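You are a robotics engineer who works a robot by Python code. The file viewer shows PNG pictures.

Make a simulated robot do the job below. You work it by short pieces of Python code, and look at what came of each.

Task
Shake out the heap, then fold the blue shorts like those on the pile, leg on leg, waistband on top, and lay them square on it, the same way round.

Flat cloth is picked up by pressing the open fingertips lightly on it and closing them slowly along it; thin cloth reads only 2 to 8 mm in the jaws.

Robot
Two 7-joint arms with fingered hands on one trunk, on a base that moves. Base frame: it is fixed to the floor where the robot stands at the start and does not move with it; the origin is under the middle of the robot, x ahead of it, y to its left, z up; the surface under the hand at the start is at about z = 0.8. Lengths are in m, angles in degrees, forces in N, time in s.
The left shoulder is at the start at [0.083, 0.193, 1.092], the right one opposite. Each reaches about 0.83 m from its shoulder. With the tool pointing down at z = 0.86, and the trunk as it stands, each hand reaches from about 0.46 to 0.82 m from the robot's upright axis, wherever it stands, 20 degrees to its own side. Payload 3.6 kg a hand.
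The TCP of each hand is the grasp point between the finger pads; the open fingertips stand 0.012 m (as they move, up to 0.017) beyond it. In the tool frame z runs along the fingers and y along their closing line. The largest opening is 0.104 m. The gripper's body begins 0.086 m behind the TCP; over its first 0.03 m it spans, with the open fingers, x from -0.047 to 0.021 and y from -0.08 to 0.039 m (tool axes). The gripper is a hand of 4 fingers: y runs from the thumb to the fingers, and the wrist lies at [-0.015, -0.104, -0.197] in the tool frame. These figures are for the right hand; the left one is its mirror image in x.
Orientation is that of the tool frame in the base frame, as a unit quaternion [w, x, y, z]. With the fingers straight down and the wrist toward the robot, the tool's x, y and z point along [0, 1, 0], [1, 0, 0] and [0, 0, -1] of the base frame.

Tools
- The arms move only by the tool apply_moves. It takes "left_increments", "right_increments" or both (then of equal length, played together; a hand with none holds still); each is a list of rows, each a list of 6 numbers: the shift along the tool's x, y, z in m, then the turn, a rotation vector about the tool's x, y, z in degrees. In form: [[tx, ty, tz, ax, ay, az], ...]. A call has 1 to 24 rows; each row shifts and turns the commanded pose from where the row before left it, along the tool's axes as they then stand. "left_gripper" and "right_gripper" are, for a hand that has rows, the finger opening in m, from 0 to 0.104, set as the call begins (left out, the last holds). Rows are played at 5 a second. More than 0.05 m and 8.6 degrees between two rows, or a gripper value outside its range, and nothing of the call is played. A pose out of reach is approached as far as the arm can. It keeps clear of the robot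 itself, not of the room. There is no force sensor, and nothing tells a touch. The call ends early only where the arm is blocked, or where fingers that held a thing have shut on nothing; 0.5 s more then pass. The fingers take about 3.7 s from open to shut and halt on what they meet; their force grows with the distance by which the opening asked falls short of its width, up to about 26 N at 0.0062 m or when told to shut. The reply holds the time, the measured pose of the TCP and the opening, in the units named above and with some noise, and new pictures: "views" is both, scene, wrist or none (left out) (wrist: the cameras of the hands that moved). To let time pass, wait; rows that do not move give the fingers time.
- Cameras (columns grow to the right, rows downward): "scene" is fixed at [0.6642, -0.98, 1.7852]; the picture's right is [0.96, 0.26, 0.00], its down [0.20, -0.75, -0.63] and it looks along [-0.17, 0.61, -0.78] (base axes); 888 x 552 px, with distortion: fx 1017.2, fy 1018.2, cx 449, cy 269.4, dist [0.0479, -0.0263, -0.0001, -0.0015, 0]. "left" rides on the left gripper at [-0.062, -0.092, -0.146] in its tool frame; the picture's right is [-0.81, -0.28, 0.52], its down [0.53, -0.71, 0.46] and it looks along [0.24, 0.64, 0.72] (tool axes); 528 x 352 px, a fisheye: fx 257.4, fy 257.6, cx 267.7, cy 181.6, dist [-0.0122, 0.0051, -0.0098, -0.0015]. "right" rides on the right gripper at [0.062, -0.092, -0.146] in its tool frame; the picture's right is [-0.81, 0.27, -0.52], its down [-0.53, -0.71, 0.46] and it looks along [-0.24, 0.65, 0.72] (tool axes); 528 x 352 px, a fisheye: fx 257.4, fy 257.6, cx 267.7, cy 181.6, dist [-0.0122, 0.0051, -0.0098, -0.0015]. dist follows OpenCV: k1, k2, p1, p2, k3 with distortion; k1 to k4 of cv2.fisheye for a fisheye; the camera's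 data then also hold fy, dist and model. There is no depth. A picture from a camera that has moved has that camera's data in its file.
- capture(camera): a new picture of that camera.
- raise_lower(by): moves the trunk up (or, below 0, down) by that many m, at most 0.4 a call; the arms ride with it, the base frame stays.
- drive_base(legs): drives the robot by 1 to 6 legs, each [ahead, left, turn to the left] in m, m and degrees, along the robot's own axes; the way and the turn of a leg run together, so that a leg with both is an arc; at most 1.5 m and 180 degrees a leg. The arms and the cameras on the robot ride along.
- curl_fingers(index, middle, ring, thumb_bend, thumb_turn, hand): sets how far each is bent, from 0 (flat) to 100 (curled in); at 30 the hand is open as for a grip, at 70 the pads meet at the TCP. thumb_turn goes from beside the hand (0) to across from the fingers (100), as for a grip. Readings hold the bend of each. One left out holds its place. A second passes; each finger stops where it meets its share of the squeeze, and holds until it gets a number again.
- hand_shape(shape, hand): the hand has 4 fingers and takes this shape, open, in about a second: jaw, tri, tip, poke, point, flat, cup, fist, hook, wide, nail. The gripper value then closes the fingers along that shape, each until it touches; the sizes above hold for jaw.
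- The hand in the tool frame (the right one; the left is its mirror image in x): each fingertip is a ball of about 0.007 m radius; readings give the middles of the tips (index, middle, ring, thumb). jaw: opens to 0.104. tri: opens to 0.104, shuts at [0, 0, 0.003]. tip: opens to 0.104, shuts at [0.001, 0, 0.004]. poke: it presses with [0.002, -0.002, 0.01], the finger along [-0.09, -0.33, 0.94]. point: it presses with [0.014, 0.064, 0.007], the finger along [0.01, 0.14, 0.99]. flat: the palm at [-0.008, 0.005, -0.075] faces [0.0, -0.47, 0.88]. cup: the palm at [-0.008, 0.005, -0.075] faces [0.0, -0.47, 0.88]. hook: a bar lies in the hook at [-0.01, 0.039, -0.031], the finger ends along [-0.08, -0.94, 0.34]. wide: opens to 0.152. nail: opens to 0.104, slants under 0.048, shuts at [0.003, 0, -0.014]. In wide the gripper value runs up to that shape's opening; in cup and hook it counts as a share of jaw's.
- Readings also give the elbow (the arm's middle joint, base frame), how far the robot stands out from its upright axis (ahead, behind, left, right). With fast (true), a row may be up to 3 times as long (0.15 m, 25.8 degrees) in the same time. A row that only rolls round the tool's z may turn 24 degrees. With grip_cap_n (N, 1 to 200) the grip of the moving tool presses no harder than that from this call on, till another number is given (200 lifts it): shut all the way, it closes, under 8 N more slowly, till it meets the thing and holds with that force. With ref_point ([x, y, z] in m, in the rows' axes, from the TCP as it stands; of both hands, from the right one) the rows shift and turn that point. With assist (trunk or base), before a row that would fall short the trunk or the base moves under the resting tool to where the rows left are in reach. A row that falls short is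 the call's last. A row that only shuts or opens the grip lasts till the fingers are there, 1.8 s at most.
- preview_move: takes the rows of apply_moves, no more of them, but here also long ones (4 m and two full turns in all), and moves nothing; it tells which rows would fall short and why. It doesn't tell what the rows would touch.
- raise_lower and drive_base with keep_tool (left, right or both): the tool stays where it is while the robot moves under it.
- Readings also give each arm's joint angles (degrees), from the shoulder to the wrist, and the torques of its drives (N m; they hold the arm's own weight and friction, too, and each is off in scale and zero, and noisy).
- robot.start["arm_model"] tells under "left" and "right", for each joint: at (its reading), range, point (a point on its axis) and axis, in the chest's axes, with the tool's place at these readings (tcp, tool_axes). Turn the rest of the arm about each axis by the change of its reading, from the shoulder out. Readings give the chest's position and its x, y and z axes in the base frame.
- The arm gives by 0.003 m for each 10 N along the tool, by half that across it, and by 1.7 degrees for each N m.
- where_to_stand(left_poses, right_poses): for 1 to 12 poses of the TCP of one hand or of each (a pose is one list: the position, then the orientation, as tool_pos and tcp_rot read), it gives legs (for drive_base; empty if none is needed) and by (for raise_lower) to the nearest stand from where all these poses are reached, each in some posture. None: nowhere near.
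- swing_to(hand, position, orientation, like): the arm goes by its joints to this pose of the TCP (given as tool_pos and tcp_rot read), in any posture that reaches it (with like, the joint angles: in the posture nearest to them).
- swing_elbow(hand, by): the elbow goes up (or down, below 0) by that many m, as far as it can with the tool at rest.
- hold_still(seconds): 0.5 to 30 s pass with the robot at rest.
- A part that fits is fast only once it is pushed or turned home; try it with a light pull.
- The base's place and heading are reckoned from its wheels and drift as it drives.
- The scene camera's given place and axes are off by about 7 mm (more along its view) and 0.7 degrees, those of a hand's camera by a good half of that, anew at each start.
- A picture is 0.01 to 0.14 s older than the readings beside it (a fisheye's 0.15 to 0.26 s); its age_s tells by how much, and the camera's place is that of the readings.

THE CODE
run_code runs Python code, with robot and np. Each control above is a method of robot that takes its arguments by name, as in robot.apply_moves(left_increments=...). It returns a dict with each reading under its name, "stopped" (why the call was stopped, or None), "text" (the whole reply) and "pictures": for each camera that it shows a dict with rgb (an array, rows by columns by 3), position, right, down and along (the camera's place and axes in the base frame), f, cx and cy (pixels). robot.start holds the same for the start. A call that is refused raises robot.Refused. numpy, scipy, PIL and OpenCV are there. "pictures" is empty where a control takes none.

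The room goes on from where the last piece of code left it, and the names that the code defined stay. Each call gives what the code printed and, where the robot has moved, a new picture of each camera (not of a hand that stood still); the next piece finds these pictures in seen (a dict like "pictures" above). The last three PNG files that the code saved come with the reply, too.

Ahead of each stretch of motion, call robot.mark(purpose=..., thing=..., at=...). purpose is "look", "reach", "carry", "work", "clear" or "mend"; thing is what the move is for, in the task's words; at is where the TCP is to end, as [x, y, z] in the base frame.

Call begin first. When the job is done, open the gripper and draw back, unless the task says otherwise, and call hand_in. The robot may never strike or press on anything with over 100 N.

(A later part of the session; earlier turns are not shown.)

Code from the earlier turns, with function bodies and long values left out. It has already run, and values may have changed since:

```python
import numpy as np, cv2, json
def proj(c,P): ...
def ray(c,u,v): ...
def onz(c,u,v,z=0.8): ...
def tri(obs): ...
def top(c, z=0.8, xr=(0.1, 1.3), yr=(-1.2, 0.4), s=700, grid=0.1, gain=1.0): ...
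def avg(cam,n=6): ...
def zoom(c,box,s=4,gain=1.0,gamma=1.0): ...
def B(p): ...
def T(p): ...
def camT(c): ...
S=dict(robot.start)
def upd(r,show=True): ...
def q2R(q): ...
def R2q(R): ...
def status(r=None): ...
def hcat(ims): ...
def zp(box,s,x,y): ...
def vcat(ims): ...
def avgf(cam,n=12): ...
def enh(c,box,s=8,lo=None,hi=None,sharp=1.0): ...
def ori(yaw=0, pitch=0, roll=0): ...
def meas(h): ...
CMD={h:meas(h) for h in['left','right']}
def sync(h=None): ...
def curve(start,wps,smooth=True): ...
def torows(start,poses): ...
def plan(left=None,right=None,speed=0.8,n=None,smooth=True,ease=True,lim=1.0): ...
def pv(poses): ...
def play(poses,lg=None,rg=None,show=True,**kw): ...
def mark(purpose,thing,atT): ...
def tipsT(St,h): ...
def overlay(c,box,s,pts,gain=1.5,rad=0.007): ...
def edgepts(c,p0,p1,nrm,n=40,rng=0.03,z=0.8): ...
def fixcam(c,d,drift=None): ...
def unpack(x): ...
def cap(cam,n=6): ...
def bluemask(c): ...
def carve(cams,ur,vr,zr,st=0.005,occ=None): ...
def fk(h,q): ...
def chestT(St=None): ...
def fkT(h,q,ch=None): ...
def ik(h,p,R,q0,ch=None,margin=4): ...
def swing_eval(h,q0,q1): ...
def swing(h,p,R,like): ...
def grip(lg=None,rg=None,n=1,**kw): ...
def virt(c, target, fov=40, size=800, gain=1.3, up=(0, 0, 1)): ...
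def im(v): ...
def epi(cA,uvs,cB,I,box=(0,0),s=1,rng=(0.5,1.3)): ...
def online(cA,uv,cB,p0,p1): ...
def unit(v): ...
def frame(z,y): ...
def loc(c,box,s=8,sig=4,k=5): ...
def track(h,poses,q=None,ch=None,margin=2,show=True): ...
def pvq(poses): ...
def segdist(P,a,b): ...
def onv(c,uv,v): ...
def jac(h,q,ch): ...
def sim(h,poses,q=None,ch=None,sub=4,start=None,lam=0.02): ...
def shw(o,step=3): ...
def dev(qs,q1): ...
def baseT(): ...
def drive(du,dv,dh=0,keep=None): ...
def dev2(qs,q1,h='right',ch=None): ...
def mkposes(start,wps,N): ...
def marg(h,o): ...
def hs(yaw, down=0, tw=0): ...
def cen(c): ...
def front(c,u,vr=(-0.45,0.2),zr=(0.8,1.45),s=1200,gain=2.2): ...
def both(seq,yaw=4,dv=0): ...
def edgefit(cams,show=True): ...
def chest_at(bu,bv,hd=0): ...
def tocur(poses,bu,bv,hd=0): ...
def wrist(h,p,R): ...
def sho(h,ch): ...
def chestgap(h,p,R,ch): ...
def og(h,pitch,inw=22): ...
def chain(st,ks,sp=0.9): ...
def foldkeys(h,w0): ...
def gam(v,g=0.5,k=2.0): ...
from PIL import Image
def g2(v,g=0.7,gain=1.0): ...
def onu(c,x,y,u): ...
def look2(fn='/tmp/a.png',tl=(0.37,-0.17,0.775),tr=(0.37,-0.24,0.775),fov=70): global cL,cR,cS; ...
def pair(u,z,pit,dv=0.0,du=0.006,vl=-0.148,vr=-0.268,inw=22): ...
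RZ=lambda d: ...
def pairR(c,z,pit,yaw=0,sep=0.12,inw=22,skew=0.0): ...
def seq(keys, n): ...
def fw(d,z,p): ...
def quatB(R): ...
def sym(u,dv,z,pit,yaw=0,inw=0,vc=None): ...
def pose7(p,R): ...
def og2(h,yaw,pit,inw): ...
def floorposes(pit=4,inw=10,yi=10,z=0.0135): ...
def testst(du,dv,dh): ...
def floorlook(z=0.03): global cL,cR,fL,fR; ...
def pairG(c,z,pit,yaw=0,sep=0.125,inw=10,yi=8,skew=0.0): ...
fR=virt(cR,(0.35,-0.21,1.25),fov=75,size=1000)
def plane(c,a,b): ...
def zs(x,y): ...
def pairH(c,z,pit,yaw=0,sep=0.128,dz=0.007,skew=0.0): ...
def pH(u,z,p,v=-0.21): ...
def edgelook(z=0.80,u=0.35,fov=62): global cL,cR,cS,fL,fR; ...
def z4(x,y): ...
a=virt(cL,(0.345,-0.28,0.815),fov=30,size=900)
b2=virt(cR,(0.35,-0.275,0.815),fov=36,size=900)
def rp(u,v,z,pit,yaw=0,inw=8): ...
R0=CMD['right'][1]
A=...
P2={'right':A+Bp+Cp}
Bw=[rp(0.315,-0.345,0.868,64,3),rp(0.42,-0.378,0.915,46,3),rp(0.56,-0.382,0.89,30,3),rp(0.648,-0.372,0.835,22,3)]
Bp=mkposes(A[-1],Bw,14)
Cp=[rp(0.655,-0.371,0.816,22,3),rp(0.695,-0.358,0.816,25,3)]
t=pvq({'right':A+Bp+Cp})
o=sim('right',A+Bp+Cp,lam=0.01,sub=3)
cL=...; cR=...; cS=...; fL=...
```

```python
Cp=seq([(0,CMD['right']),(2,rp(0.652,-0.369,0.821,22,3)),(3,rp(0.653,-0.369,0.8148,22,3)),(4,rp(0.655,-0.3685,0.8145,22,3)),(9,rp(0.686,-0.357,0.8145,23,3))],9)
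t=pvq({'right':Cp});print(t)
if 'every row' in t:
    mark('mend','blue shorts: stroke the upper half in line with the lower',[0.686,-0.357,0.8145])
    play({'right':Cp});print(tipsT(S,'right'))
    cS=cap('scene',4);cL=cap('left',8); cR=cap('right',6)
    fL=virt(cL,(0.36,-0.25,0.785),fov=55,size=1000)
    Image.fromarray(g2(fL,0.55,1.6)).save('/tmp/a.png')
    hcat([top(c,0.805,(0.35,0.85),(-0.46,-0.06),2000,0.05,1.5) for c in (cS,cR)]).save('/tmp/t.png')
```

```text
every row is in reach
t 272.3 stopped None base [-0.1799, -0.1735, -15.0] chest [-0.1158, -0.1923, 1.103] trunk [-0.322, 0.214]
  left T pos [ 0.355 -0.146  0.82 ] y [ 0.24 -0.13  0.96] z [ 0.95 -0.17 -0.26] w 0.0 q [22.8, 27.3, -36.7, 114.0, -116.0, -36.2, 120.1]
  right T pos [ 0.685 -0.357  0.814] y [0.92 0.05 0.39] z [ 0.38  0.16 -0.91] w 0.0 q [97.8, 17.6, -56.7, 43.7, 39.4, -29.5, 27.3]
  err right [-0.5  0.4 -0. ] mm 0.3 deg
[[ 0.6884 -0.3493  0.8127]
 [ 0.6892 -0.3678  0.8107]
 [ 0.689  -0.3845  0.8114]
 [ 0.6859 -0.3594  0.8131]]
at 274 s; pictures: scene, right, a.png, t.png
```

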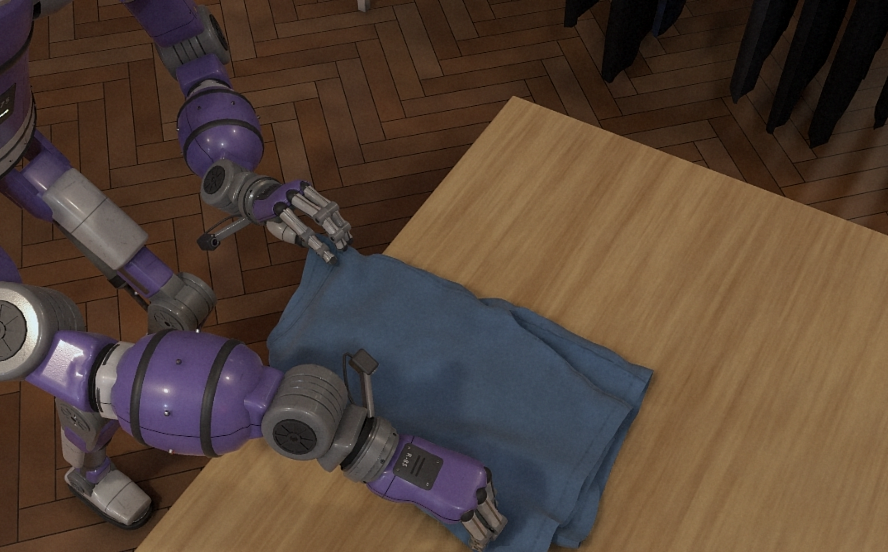

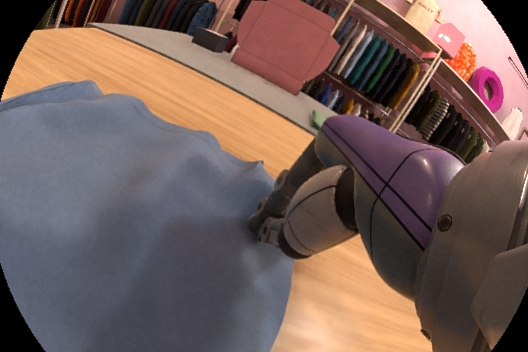

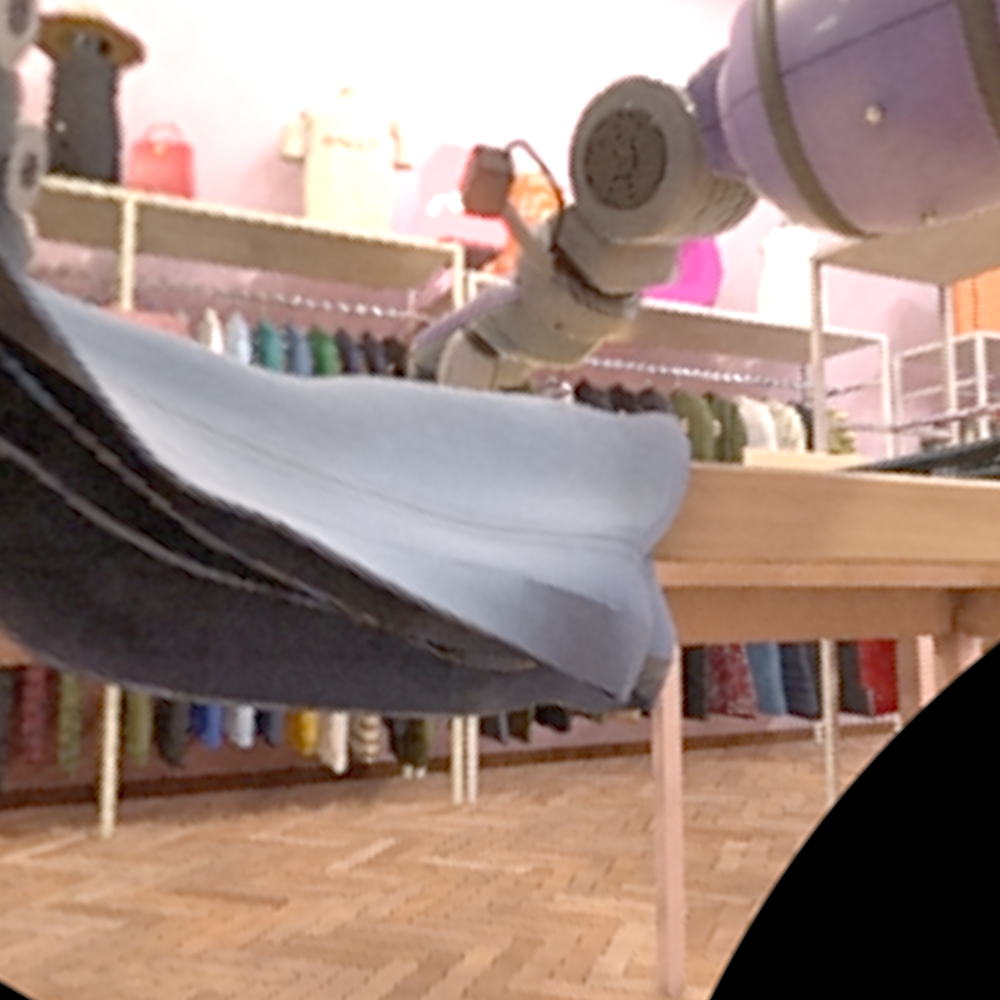

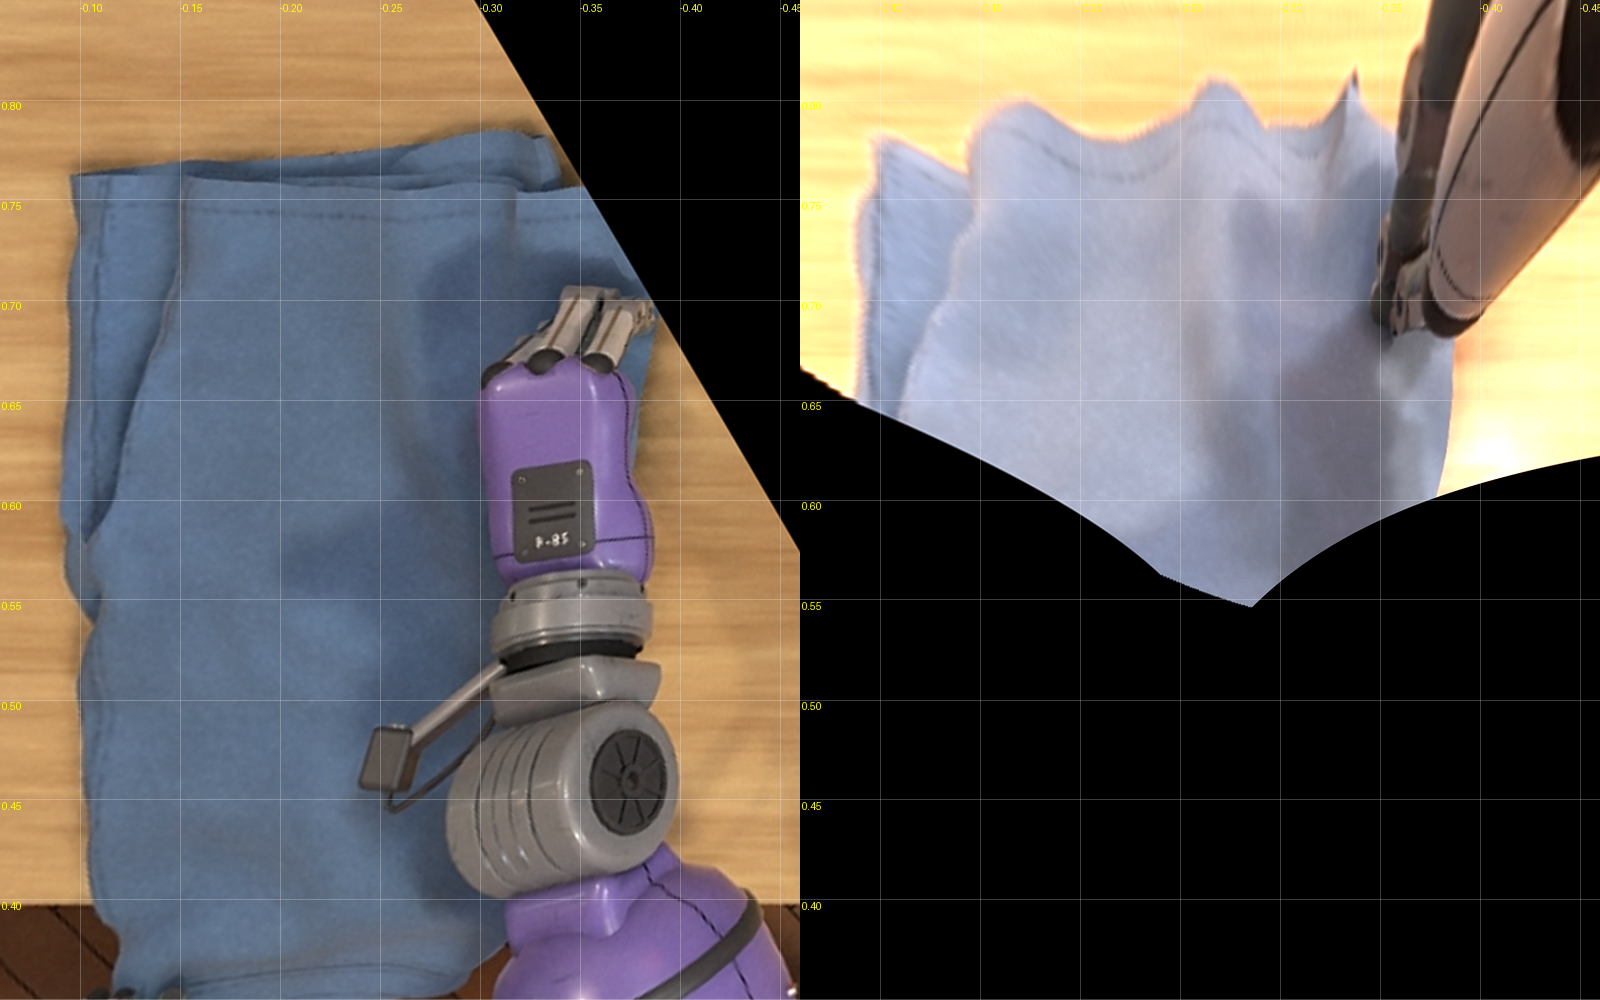

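```python
Cp=seq([(0,CMD['right']),(1,rp(0.686,-0.361,0.8135,24,3)),(2,rp(0.687,-0.361,0.8118,24,3)),(8,rp(0.716,-0.352,0.8115,28,3))],8)
t=pvq({'right':Cp});print(t)
o=sim('right',Cp,lam=0.01,sub=3);print(o[-1][0].round(),o[-1][1])
if 'every row' in t:
    mark('mend','blue shorts: stroke the upper half in line with the lower',[0.716,-0.352,0.8115])
    r=play({'right':Cp});print(tipsT(S,'right'))
    if r['stopped']: sync('right')
    cS=cap('scene',4);cL=cap('left',8); cR=cap('right',6)
    fL=virt(cL,(0.36,-0.25,0.785),fov=55,size=1000)
    Image.fromarray(g2(fL,0.55,1.6)).save('/tmp/a.png')
    hcat([top(c,0.805,(0.35,0.85),(-0.46,-0.06),2000,0.05,1.5) for c in (cS,cR)]).save('/tmp/t.png')
```

```text
every row is in reach
[103.   7. -57.  19.  59. -15.   4.] 0.4159246429381567
t 278.2 stopped None base [-0.1799, -0.1735, -15.0] chest [-0.1162, -0.1921, 1.103] trunk [-0.322, 0.214]
  left T pos [ 0.354 -0.146  0.82 ] y [ 0.24 -0.13  0.96] z [ 0.95 -0.17 -0.26] w 0.0 q [22.7, 27.3, -36.7, 114.0, -116.0, -36.2, 120.1]
  right T pos [ 0.716 -0.352  0.813] y [0.88 0.04 0.47] z [ 0.46  0.17 -0.87] w 0.0 q [102.9, 7.0, -56.4, 18.7, 59.4, -15.0, 3.0]
  err right [-0.4  0.1  1.3] mm 0.3 deg
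[[ 0.7187 -0.3446  0.8113]
 [ 0.7196 -0.3631  0.8092]
 [ 0.7194 -0.3798  0.8097]
 [ 0.7161 -0.3547  0.8114]]
at 278 s; pictures: scene, right, a.png, t.png
```

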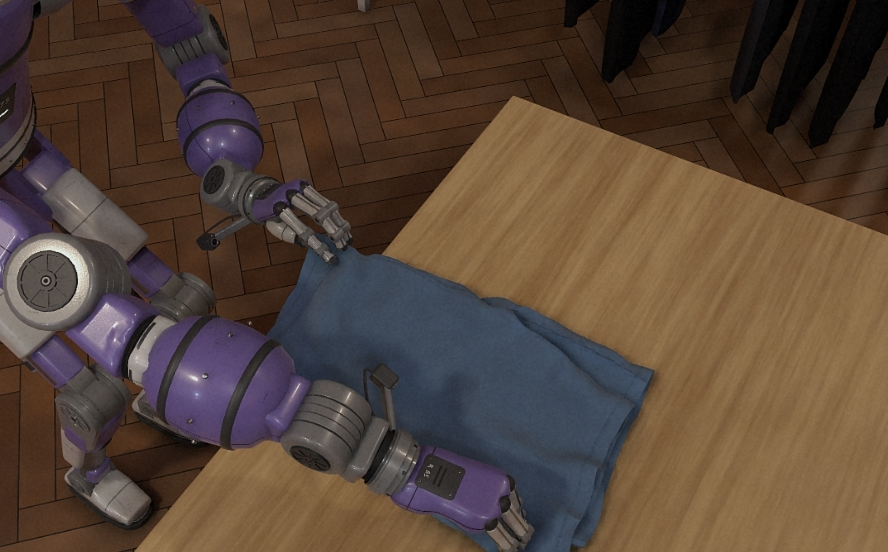

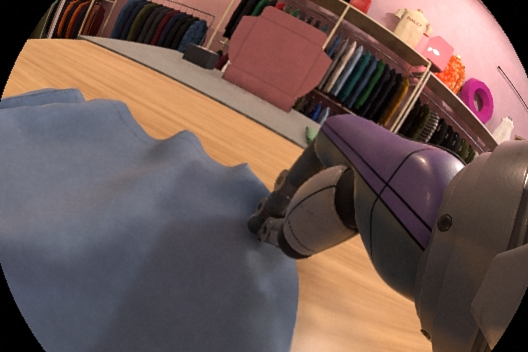

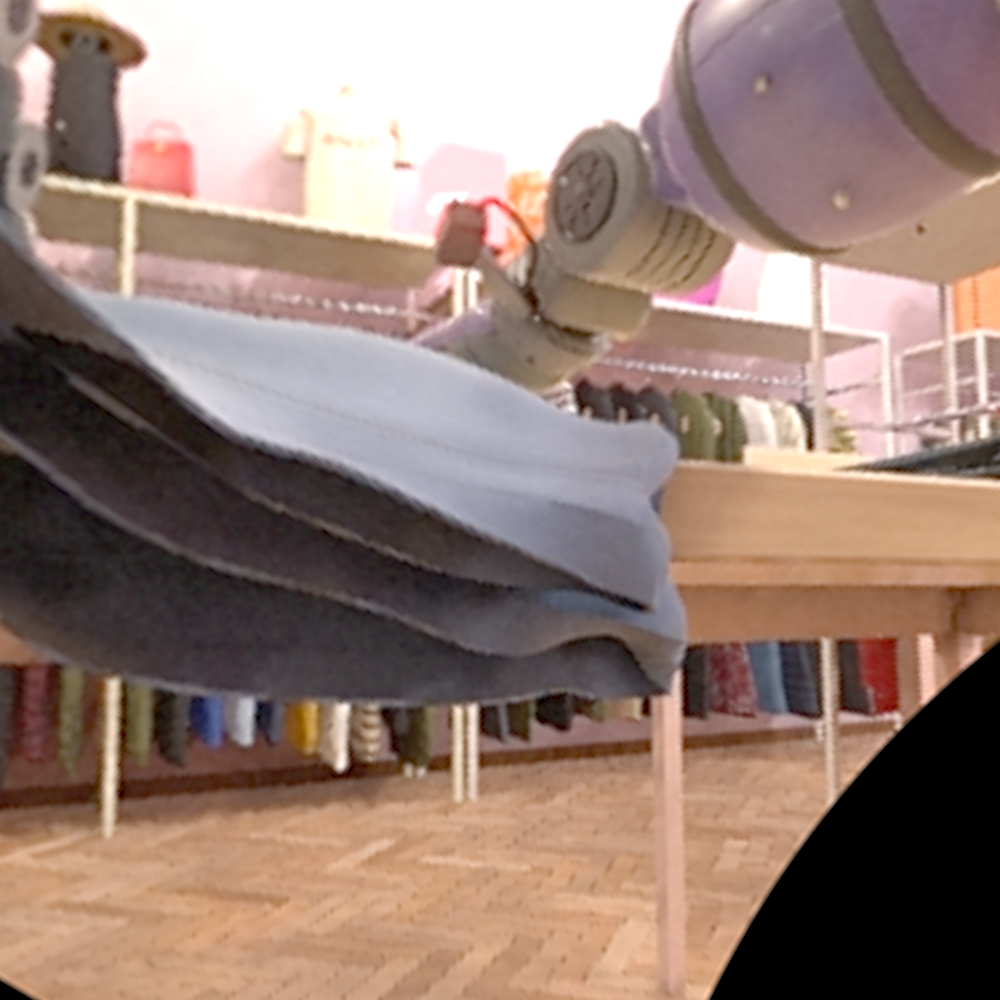

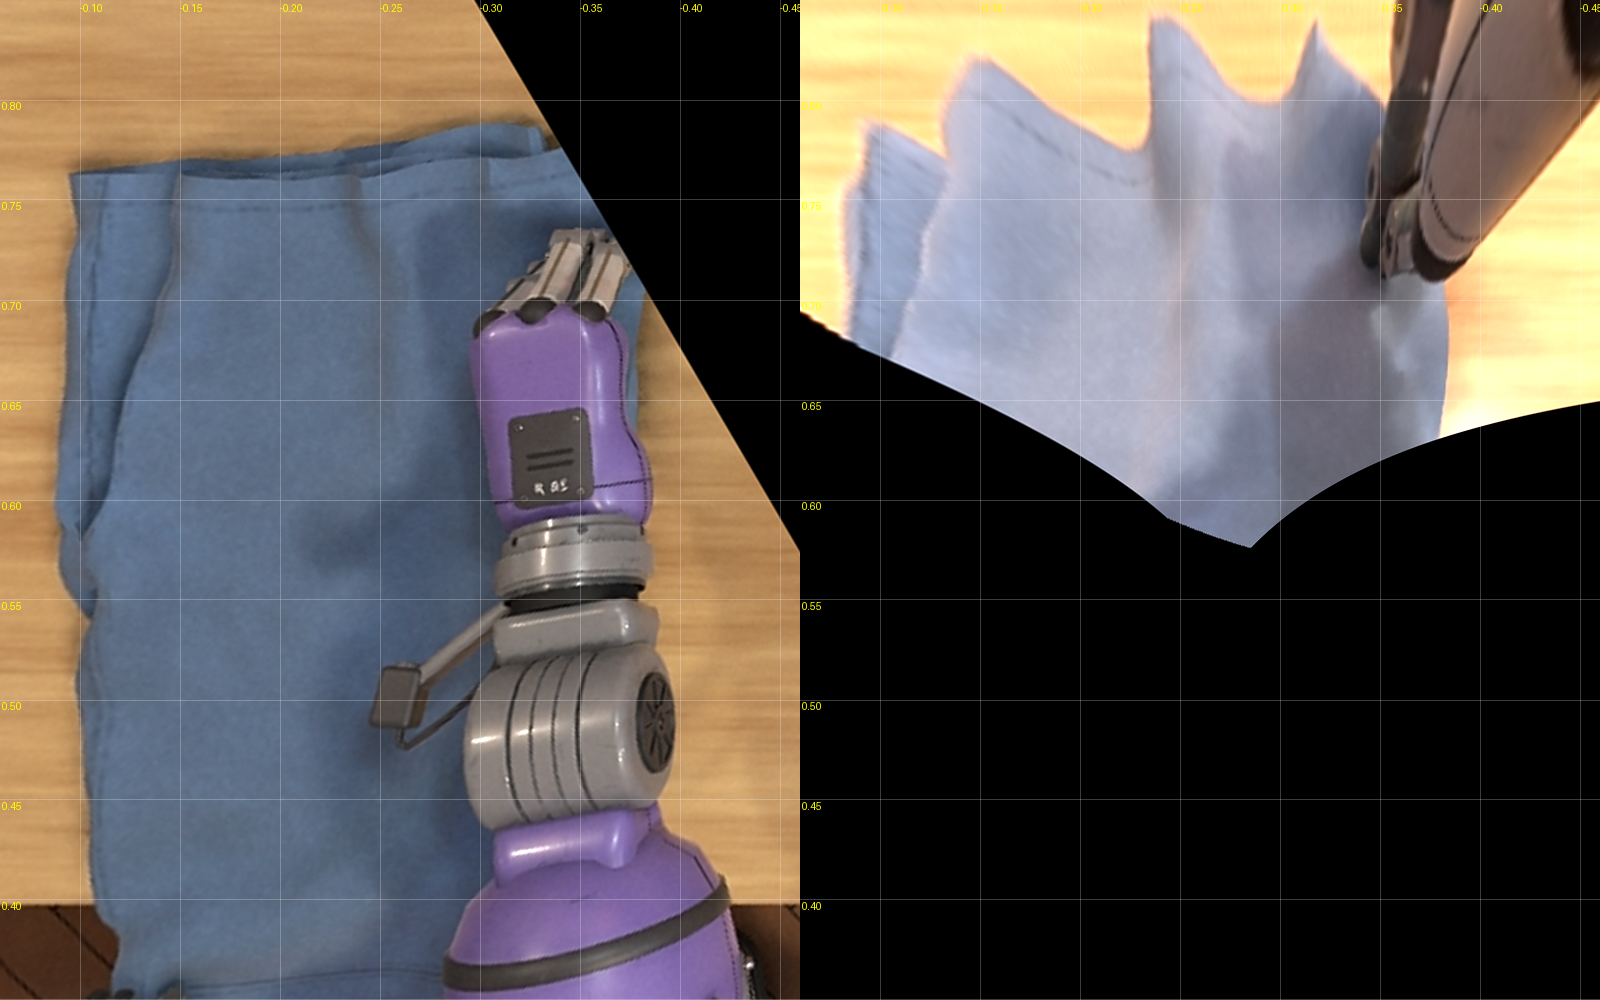

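```python
for nm,pt in(('lower corner',(670,692)),('upper corner',(648,608)),('4th',(560,700)),('4th',(450,700)),('4th',(250,697)),('4th',(100,678))):
    print(nm,[onu(fL,*pt,u).round(3).tolist() for u in(0.345,0.36,0.375)])
Bw=[rp(0.70,-0.355,0.84,28,3),rp(0.56,-0.375,0.90,32,3),rp(0.42,-0.375,0.92,48,3),rp(0.315,-0.335,0.86,66,2,10),rp(0.295,-0.295,0.795,80,0,14)]
Bp=mkposes(CMD['right'],Bw,17)
Cp=[rp(0.33,-0.28,0.783,85,0,15),rp(0.385,-0.278,0.783,86,0,15),rp(0.36,-0.278,0.795,86,0,15)]
rows=np.array(torows(CMD['right'],Bp));print(np.linalg.norm(rows[:,:3],axis=1).max(),np.linalg.norm(rows[:,3:],axis=1).max())
t=pvq({'right':Bp+Cp});print(t)
o=sim('right',Bp+Cp,lam=0.01,sub=3);print(marg('right',o));shw(o,2)
```

```text
lower corner [[0.345, -0.281, 0.746], [0.36, -0.291, 0.745], [0.375, -0.302, 0.743]]
upper corner [[0.345, -0.276, 0.763], [0.36, -0.286, 0.763], [0.375, -0.296, 0.763]]
4th [[0.345, -0.255, 0.746], [0.36, -0.264, 0.744], [0.375, -0.272, 0.742]]
4th [[0.345, -0.233, 0.747], [0.36, -0.239, 0.745], [0.375, -0.245, 0.744]]
4th [[0.345, -0.198, 0.749], [0.36, -0.201, 0.748], [0.375, -0.204, 0.746]]
4th [[0.345, -0.175, 0.753], [0.36, -0.176, 0.752], [0.375, -0.177, 0.751]]
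0.03754221449030995 5.778986712997906
every row is in reach
(np.float64(3.0), 4)
0 [100.  14. -58.  34.  42. -21.  23.] 0.0 0.0 [ 0.25 -0.46  0.99]
2 [ 93.  27. -53.  66.  27. -36.  40.] 0.0 0.0 [ 0.21 -0.53  0.96]
4 [ 85.  38. -49.  91.  21. -45.  48.] 0.0 0.0 [ 0.17 -0.58  0.95]
6 [ 75.  46. -45. 111.  12. -50.  57.] 0.0 0.0 [ 0.13 -0.62  0.93]
8 [ 61.  52. -39. 128.  -3. -52.  67.] 0.0 0.0 [ 0.07 -0.64  0.92]
10 [ 43.  55. -34. 139. -25. -50.  77.] 0.0 0.0 [ 0.01 -0.66  0.91]
12 [ 21.  48. -32. 139. -63. -43.  92.] 0.0 0.0 [-0.07 -0.63  0.87]
14 [  16.   40.  -39.  126. -104.  -45.  119.] 0.0 0.0 [-0.1  -0.6   0.85]
16 [  22.   35.  -49.  109. -123.  -57.  135.] 0.0 0.0 [-0.08 -0.57  0.83]
18 [  38.   26.  -51.   89. -128.  -59.  146.] 0.0 0.0 [-0.   -0.53  0.81]
19 [  34.   29.  -50.   95. -127.  -58.  142.] 0.0 0.0 [-0.02 -0.54  0.81]
at 278 s; pictures: scene
```

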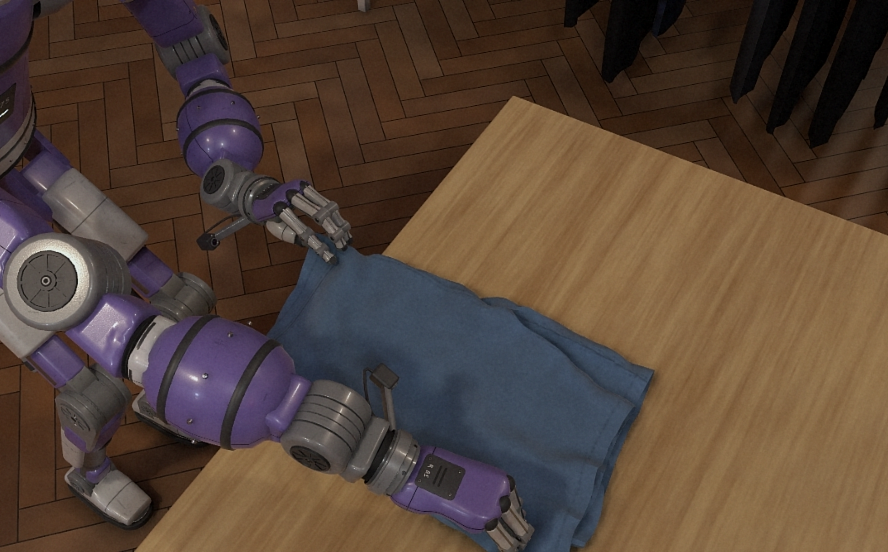

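```python
st=(CMD['right'][0]+[-0.002,0,0.016],CMD['right'][1])
Bw=[rp(0.68,-0.358,0.858,28,3),rp(0.56,-0.375,0.905,32,3),rp(0.42,-0.375,0.92,48,3),rp(0.315,-0.335,0.86,66,2,10),rp(0.30,-0.29,0.79,82,0,15)]
Bp=[st]+mkposes(st,Bw,16)
t=pvq({'right':Bp});print(t)
if 'every row' in t:
    mark('reach','waistband of the blue shorts, all four layers',[0.30,-0.29,0.79])
    play({'right':Bp},rg=0.09);print(tipsT(S,'right'))
    edgelook(0.78,0.36,58)
```

```text
every row is in reach
t 282.1 stopped None base [-0.1799, -0.1735, -15.0] chest [-0.1159, -0.1926, 1.1019] trunk [-0.322, 0.214]
  left T pos [ 0.355 -0.146  0.82 ] y [ 0.24 -0.13  0.96] z [ 0.95 -0.17 -0.26] w 0.0 q [22.7, 27.3, -36.6, 114.3, -115.9, -36.0, 119.9]
  right T pos [ 0.3  -0.29  0.79] y [ 0.14 -0.    0.99] z [ 0.96  0.26 -0.13] w 0.0901 q [28.8, 36.7, -56.5, 105.7, -121.1, -63.4, 134.7]
  err right [-0.3 -0.3  0.2] mm 0.3 deg
[[ 0.3086 -0.2837  0.8416]
 [ 0.3135 -0.3001  0.8407]
 [ 0.3136 -0.3163  0.8415]
 [ 0.2953 -0.2897  0.7368]]
at 282 s; pictures: scene, right, a.png
```

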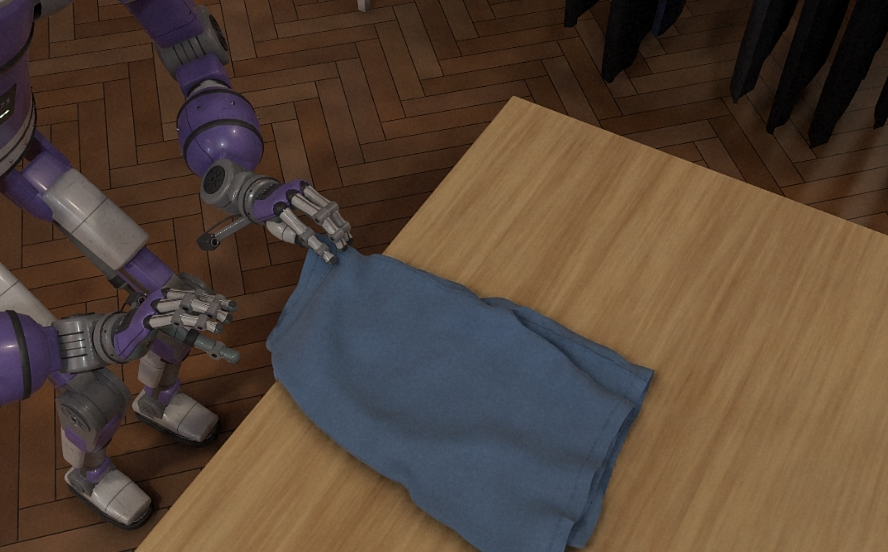

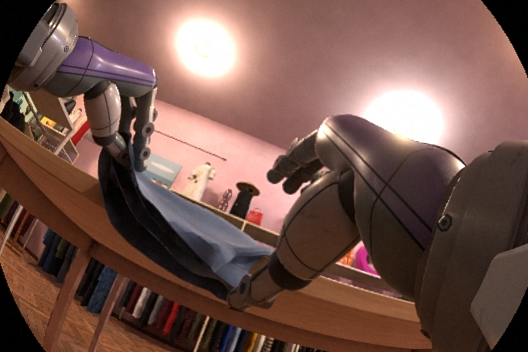

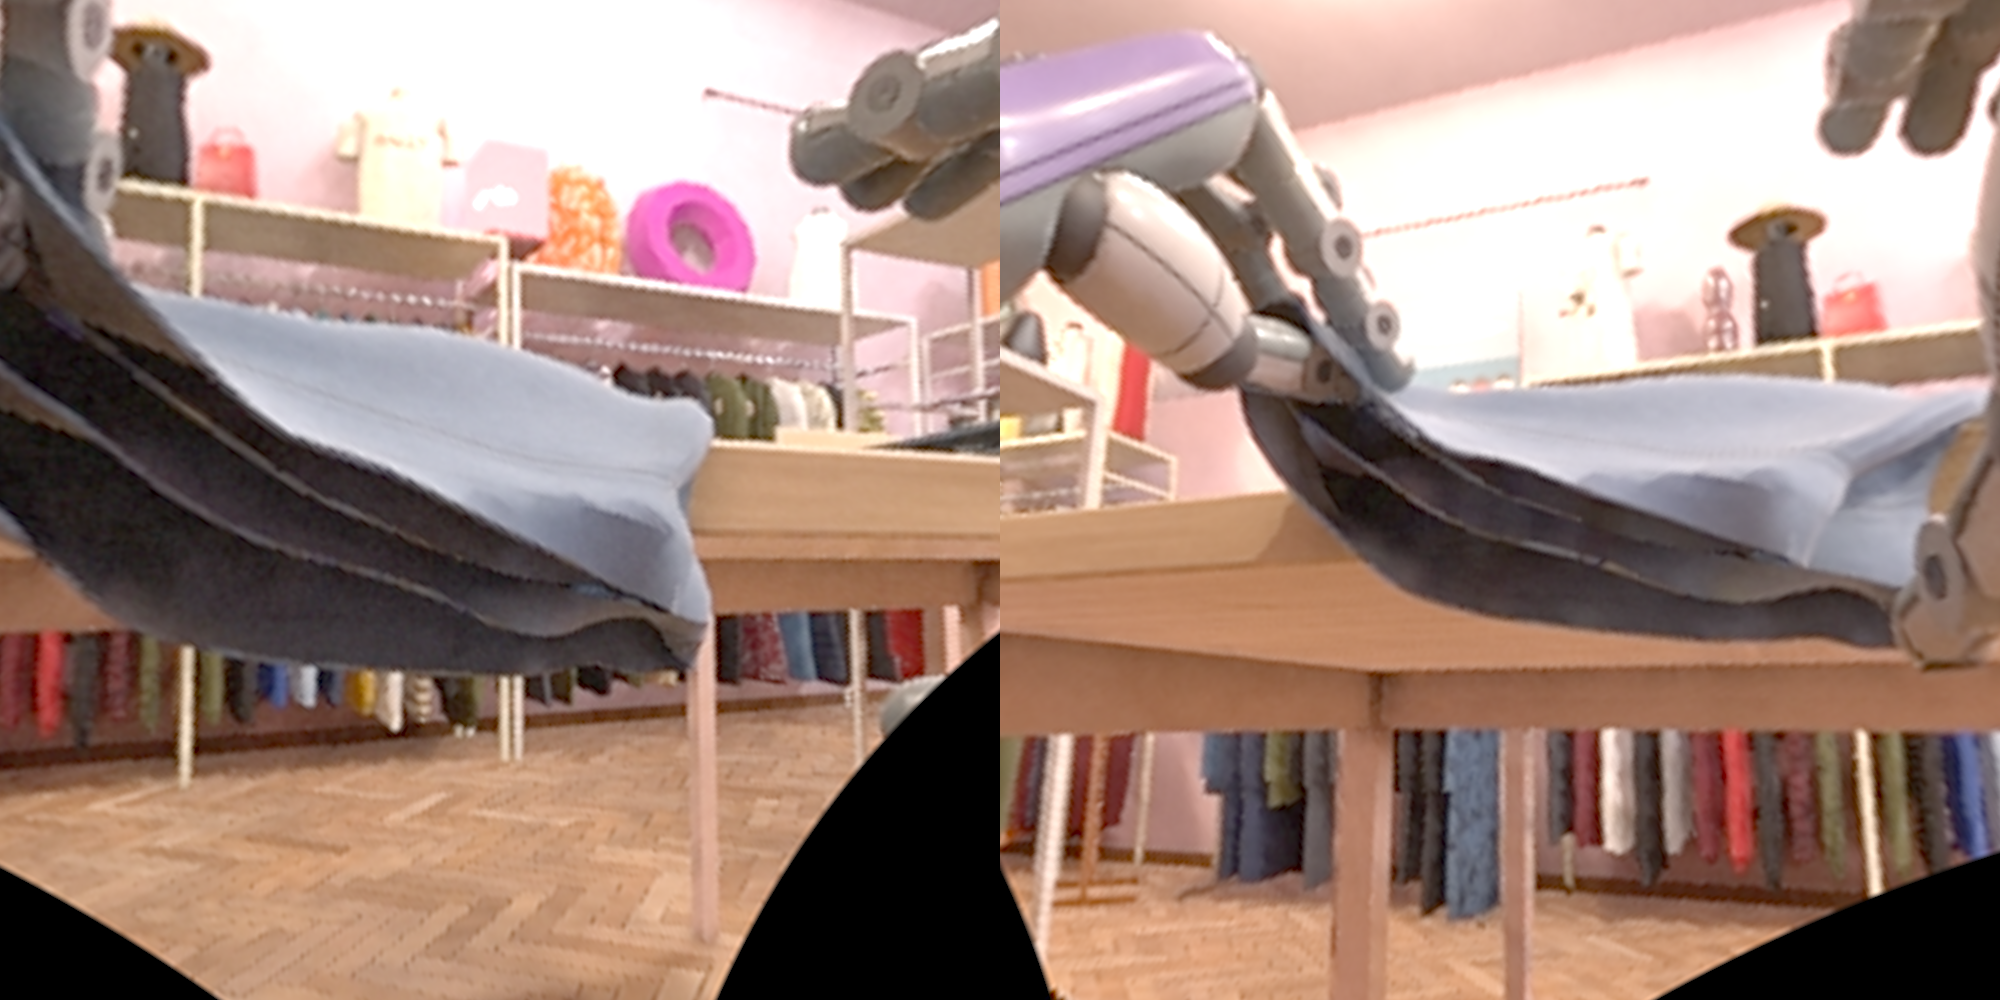

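```python
print('upper corner',tri([(fL,672,612),(fR,806,565)]))
print('upper seam top',tri([(fL,680,490),(fR,848,466)]))
print('3rd bump',tri([(fL,622,618),(fR,818,591)]))
print('3rd dip',tri([(fL,535,636),(fR,718,601)]))
print('4th notch',tri([(fL,585,664),(fR,800,638)]))
for pt in((700,660),(706,620),(640,668),(500,675),(300,664),(130,625)):
    print(pt,[onu(fL,*pt,u).round(3).tolist() for u in(0.345,0.36,0.375,0.39)])
for pt in((890,645),(800,638),(700,640),(550,625),(420,592)):
    print(pt,[onu(fR,*pt,u).round(3).tolist() for u in(0.345,0.36,0.375,0.39)])
zoom(cS,(220,220,420,420),4,1.8).save('/tmp/z.png')
```

```text
upper corner (array([ 0.3398, -0.2687,  0.7555]), [array([-2.1,  6.1]), array([ 1.5, -5.7])])
upper seam top (array([ 0.3532, -0.28  ,  0.7813]), [array([-2.6,  7.3]), array([ 1.3, -7.2])])
3rd bump (array([ 0.3635, -0.271 ,  0.7529]), [array([-2.1,  5.9]), array([ 1.5, -5.6])])
3rd dip (array([ 0.3592, -0.2474,  0.7504]), [array([-1.4,  3.8]), array([ 1. , -3.3])])
4th notch (array([ 0.3716, -0.2659,  0.7422]), [array([-1.8,  5. ]), array([ 1.4, -4.7])])
(700, 660) [[0.345, -0.28, 0.746], [0.36, -0.29, 0.744], [0.375, -0.301, 0.743], [0.39, -0.311, 0.741]]
(706, 620) [[0.345, -0.281, 0.755], [0.36, -0.292, 0.754], [0.375, -0.303, 0.753], [0.39, -0.314, 0.751]]
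(640, 668) [[0.345, -0.265, 0.745], [0.36, -0.274, 0.743], [0.375, -0.283, 0.741], [0.39, -0.293, 0.739]]
(500, 675) [[0.345, -0.234, 0.745], [0.36, -0.24, 0.743], [0.375, -0.246, 0.741], [0.39, -0.253, 0.739]]
(300, 664) [[0.345, -0.196, 0.749], [0.36, -0.198, 0.747], [0.375, -0.201, 0.746], [0.39, -0.204, 0.744]]
(130, 625) [[0.345, -0.168, 0.756], [0.36, -0.168, 0.755], [0.375, -0.168, 0.755], [0.39, -0.168, 0.754]]
(890, 645) [[0.345, -0.284, 0.737], [0.36, -0.285, 0.738], [0.375, -0.286, 0.739], [0.39, -0.287, 0.74]]
(800, 638) [[0.345, -0.266, 0.739], [0.36, -0.266, 0.74], [0.375, -0.265, 0.741], [0.39, -0.265, 0.743]]
(700, 640) [[0.345, -0.244, 0.739], [0.36, -0.242, 0.74], [0.375, -0.24, 0.742], [0.39, -0.239, 0.743]]
(550, 625) [[0.345, -0.208, 0.744], [0.36, -0.204, 0.745], [0.375, -0.2, 0.747], [0.39, -0.195, 0.748]]
(420, 592) [[0.345, -0.173, 0.753], [0.36, -0.167, 0.756], [0.375, -0.16, 0.758], [0.39, -0.153, 0.76]]
at 282 s; pictures: z.png
```

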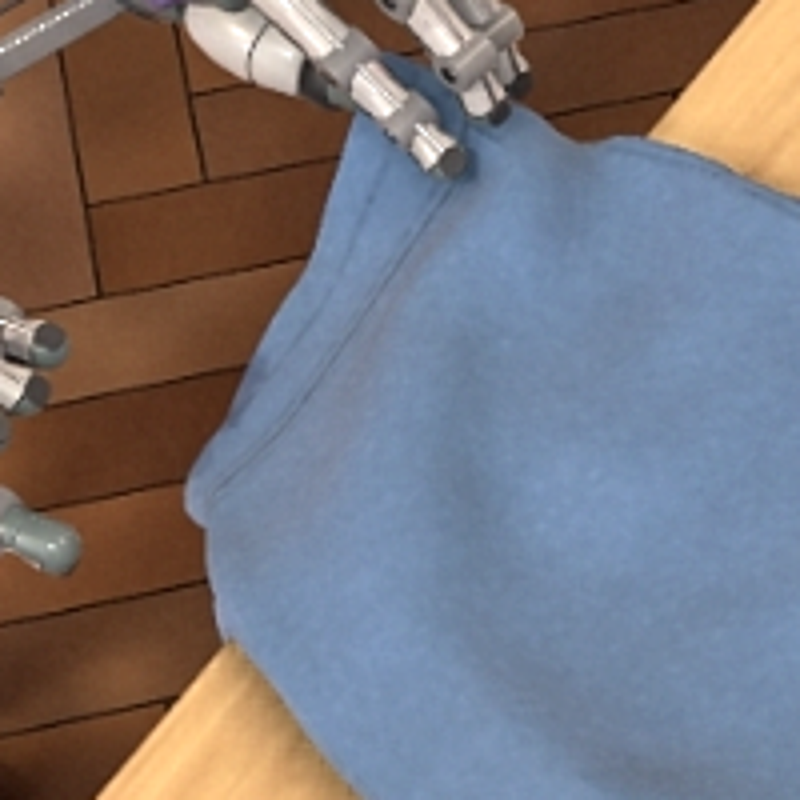

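```python
Rs=og2('right',0,86,15)
A=mkposes(CMD['right'],[(np.array([0.33,-0.272,0.778]),Rs),(np.array([0.386,-0.269,0.777]),Rs)],6)
ts=np.arange(1,12)*0.2
uR=np.interp(ts,[0,0.3,0.7,1.05,1.45,2.0,2.2],[0.386,0.386,0.372,0.361,0.354,0.349,0.348])
Sc=[(np.array([u,-0.269,0.777+0.023*t/2.2]),Rs) for u,t in zip(uR,ts)]
t=pvq({'right':A+Sc});print(t)
if 'every row' in t:
    mark('reach','waistband of the blue shorts, all four layers',[0.348,-0.269,0.80])
    r=play({'right':A},show=False)
    cL=cap('left',6);a0=virt(cL,(0.36,-0.26,0.775),fov=45,size=700)
    if not r['stopped']: play({'right':Sc},rg=0.03)
    print(tipsT(S,'right'))
    edgelook(0.795,0.345,50)
    Image.fromarray(g2(a0,0.55,1.6)).save('/tmp/b.png')
    top(cS,0.812,(0.28,0.48),(-0.38,-0.08),3000,0.02,1.6).save('/tmp/t.png')
```

```text
every row is in reach
t 286.4 stopped None base [-0.1799, -0.1735, -15.0] chest [-0.1158, -0.1925, 1.1019] trunk [-0.322, 0.214]
  left T pos [ 0.355 -0.146  0.82 ] y [ 0.24 -0.13  0.96] z [ 0.95 -0.17 -0.26] w 0.0 q [22.7, 27.3, -36.6, 114.3, -115.9, -36.0, 119.9]
  right T pos [ 0.348 -0.269  0.8  ] y [ 0.07 -0.    1.  ] z [ 0.96  0.26 -0.07] w 0.0161 q [36.8, 30.8, -56.9, 98.0, -122.0, -62.2, 136.7]
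  err right [-0.  -0.3 -0.4] mm 0.2 deg
[[ 0.3513 -0.2628  0.8122]
 [ 0.3543 -0.2789  0.8142]
 [ 0.3564 -0.2953  0.8085]
 [ 0.3494 -0.2685  0.7833]]
at 286 s; pictures: scene, right, a.png, b.png, t.png
```

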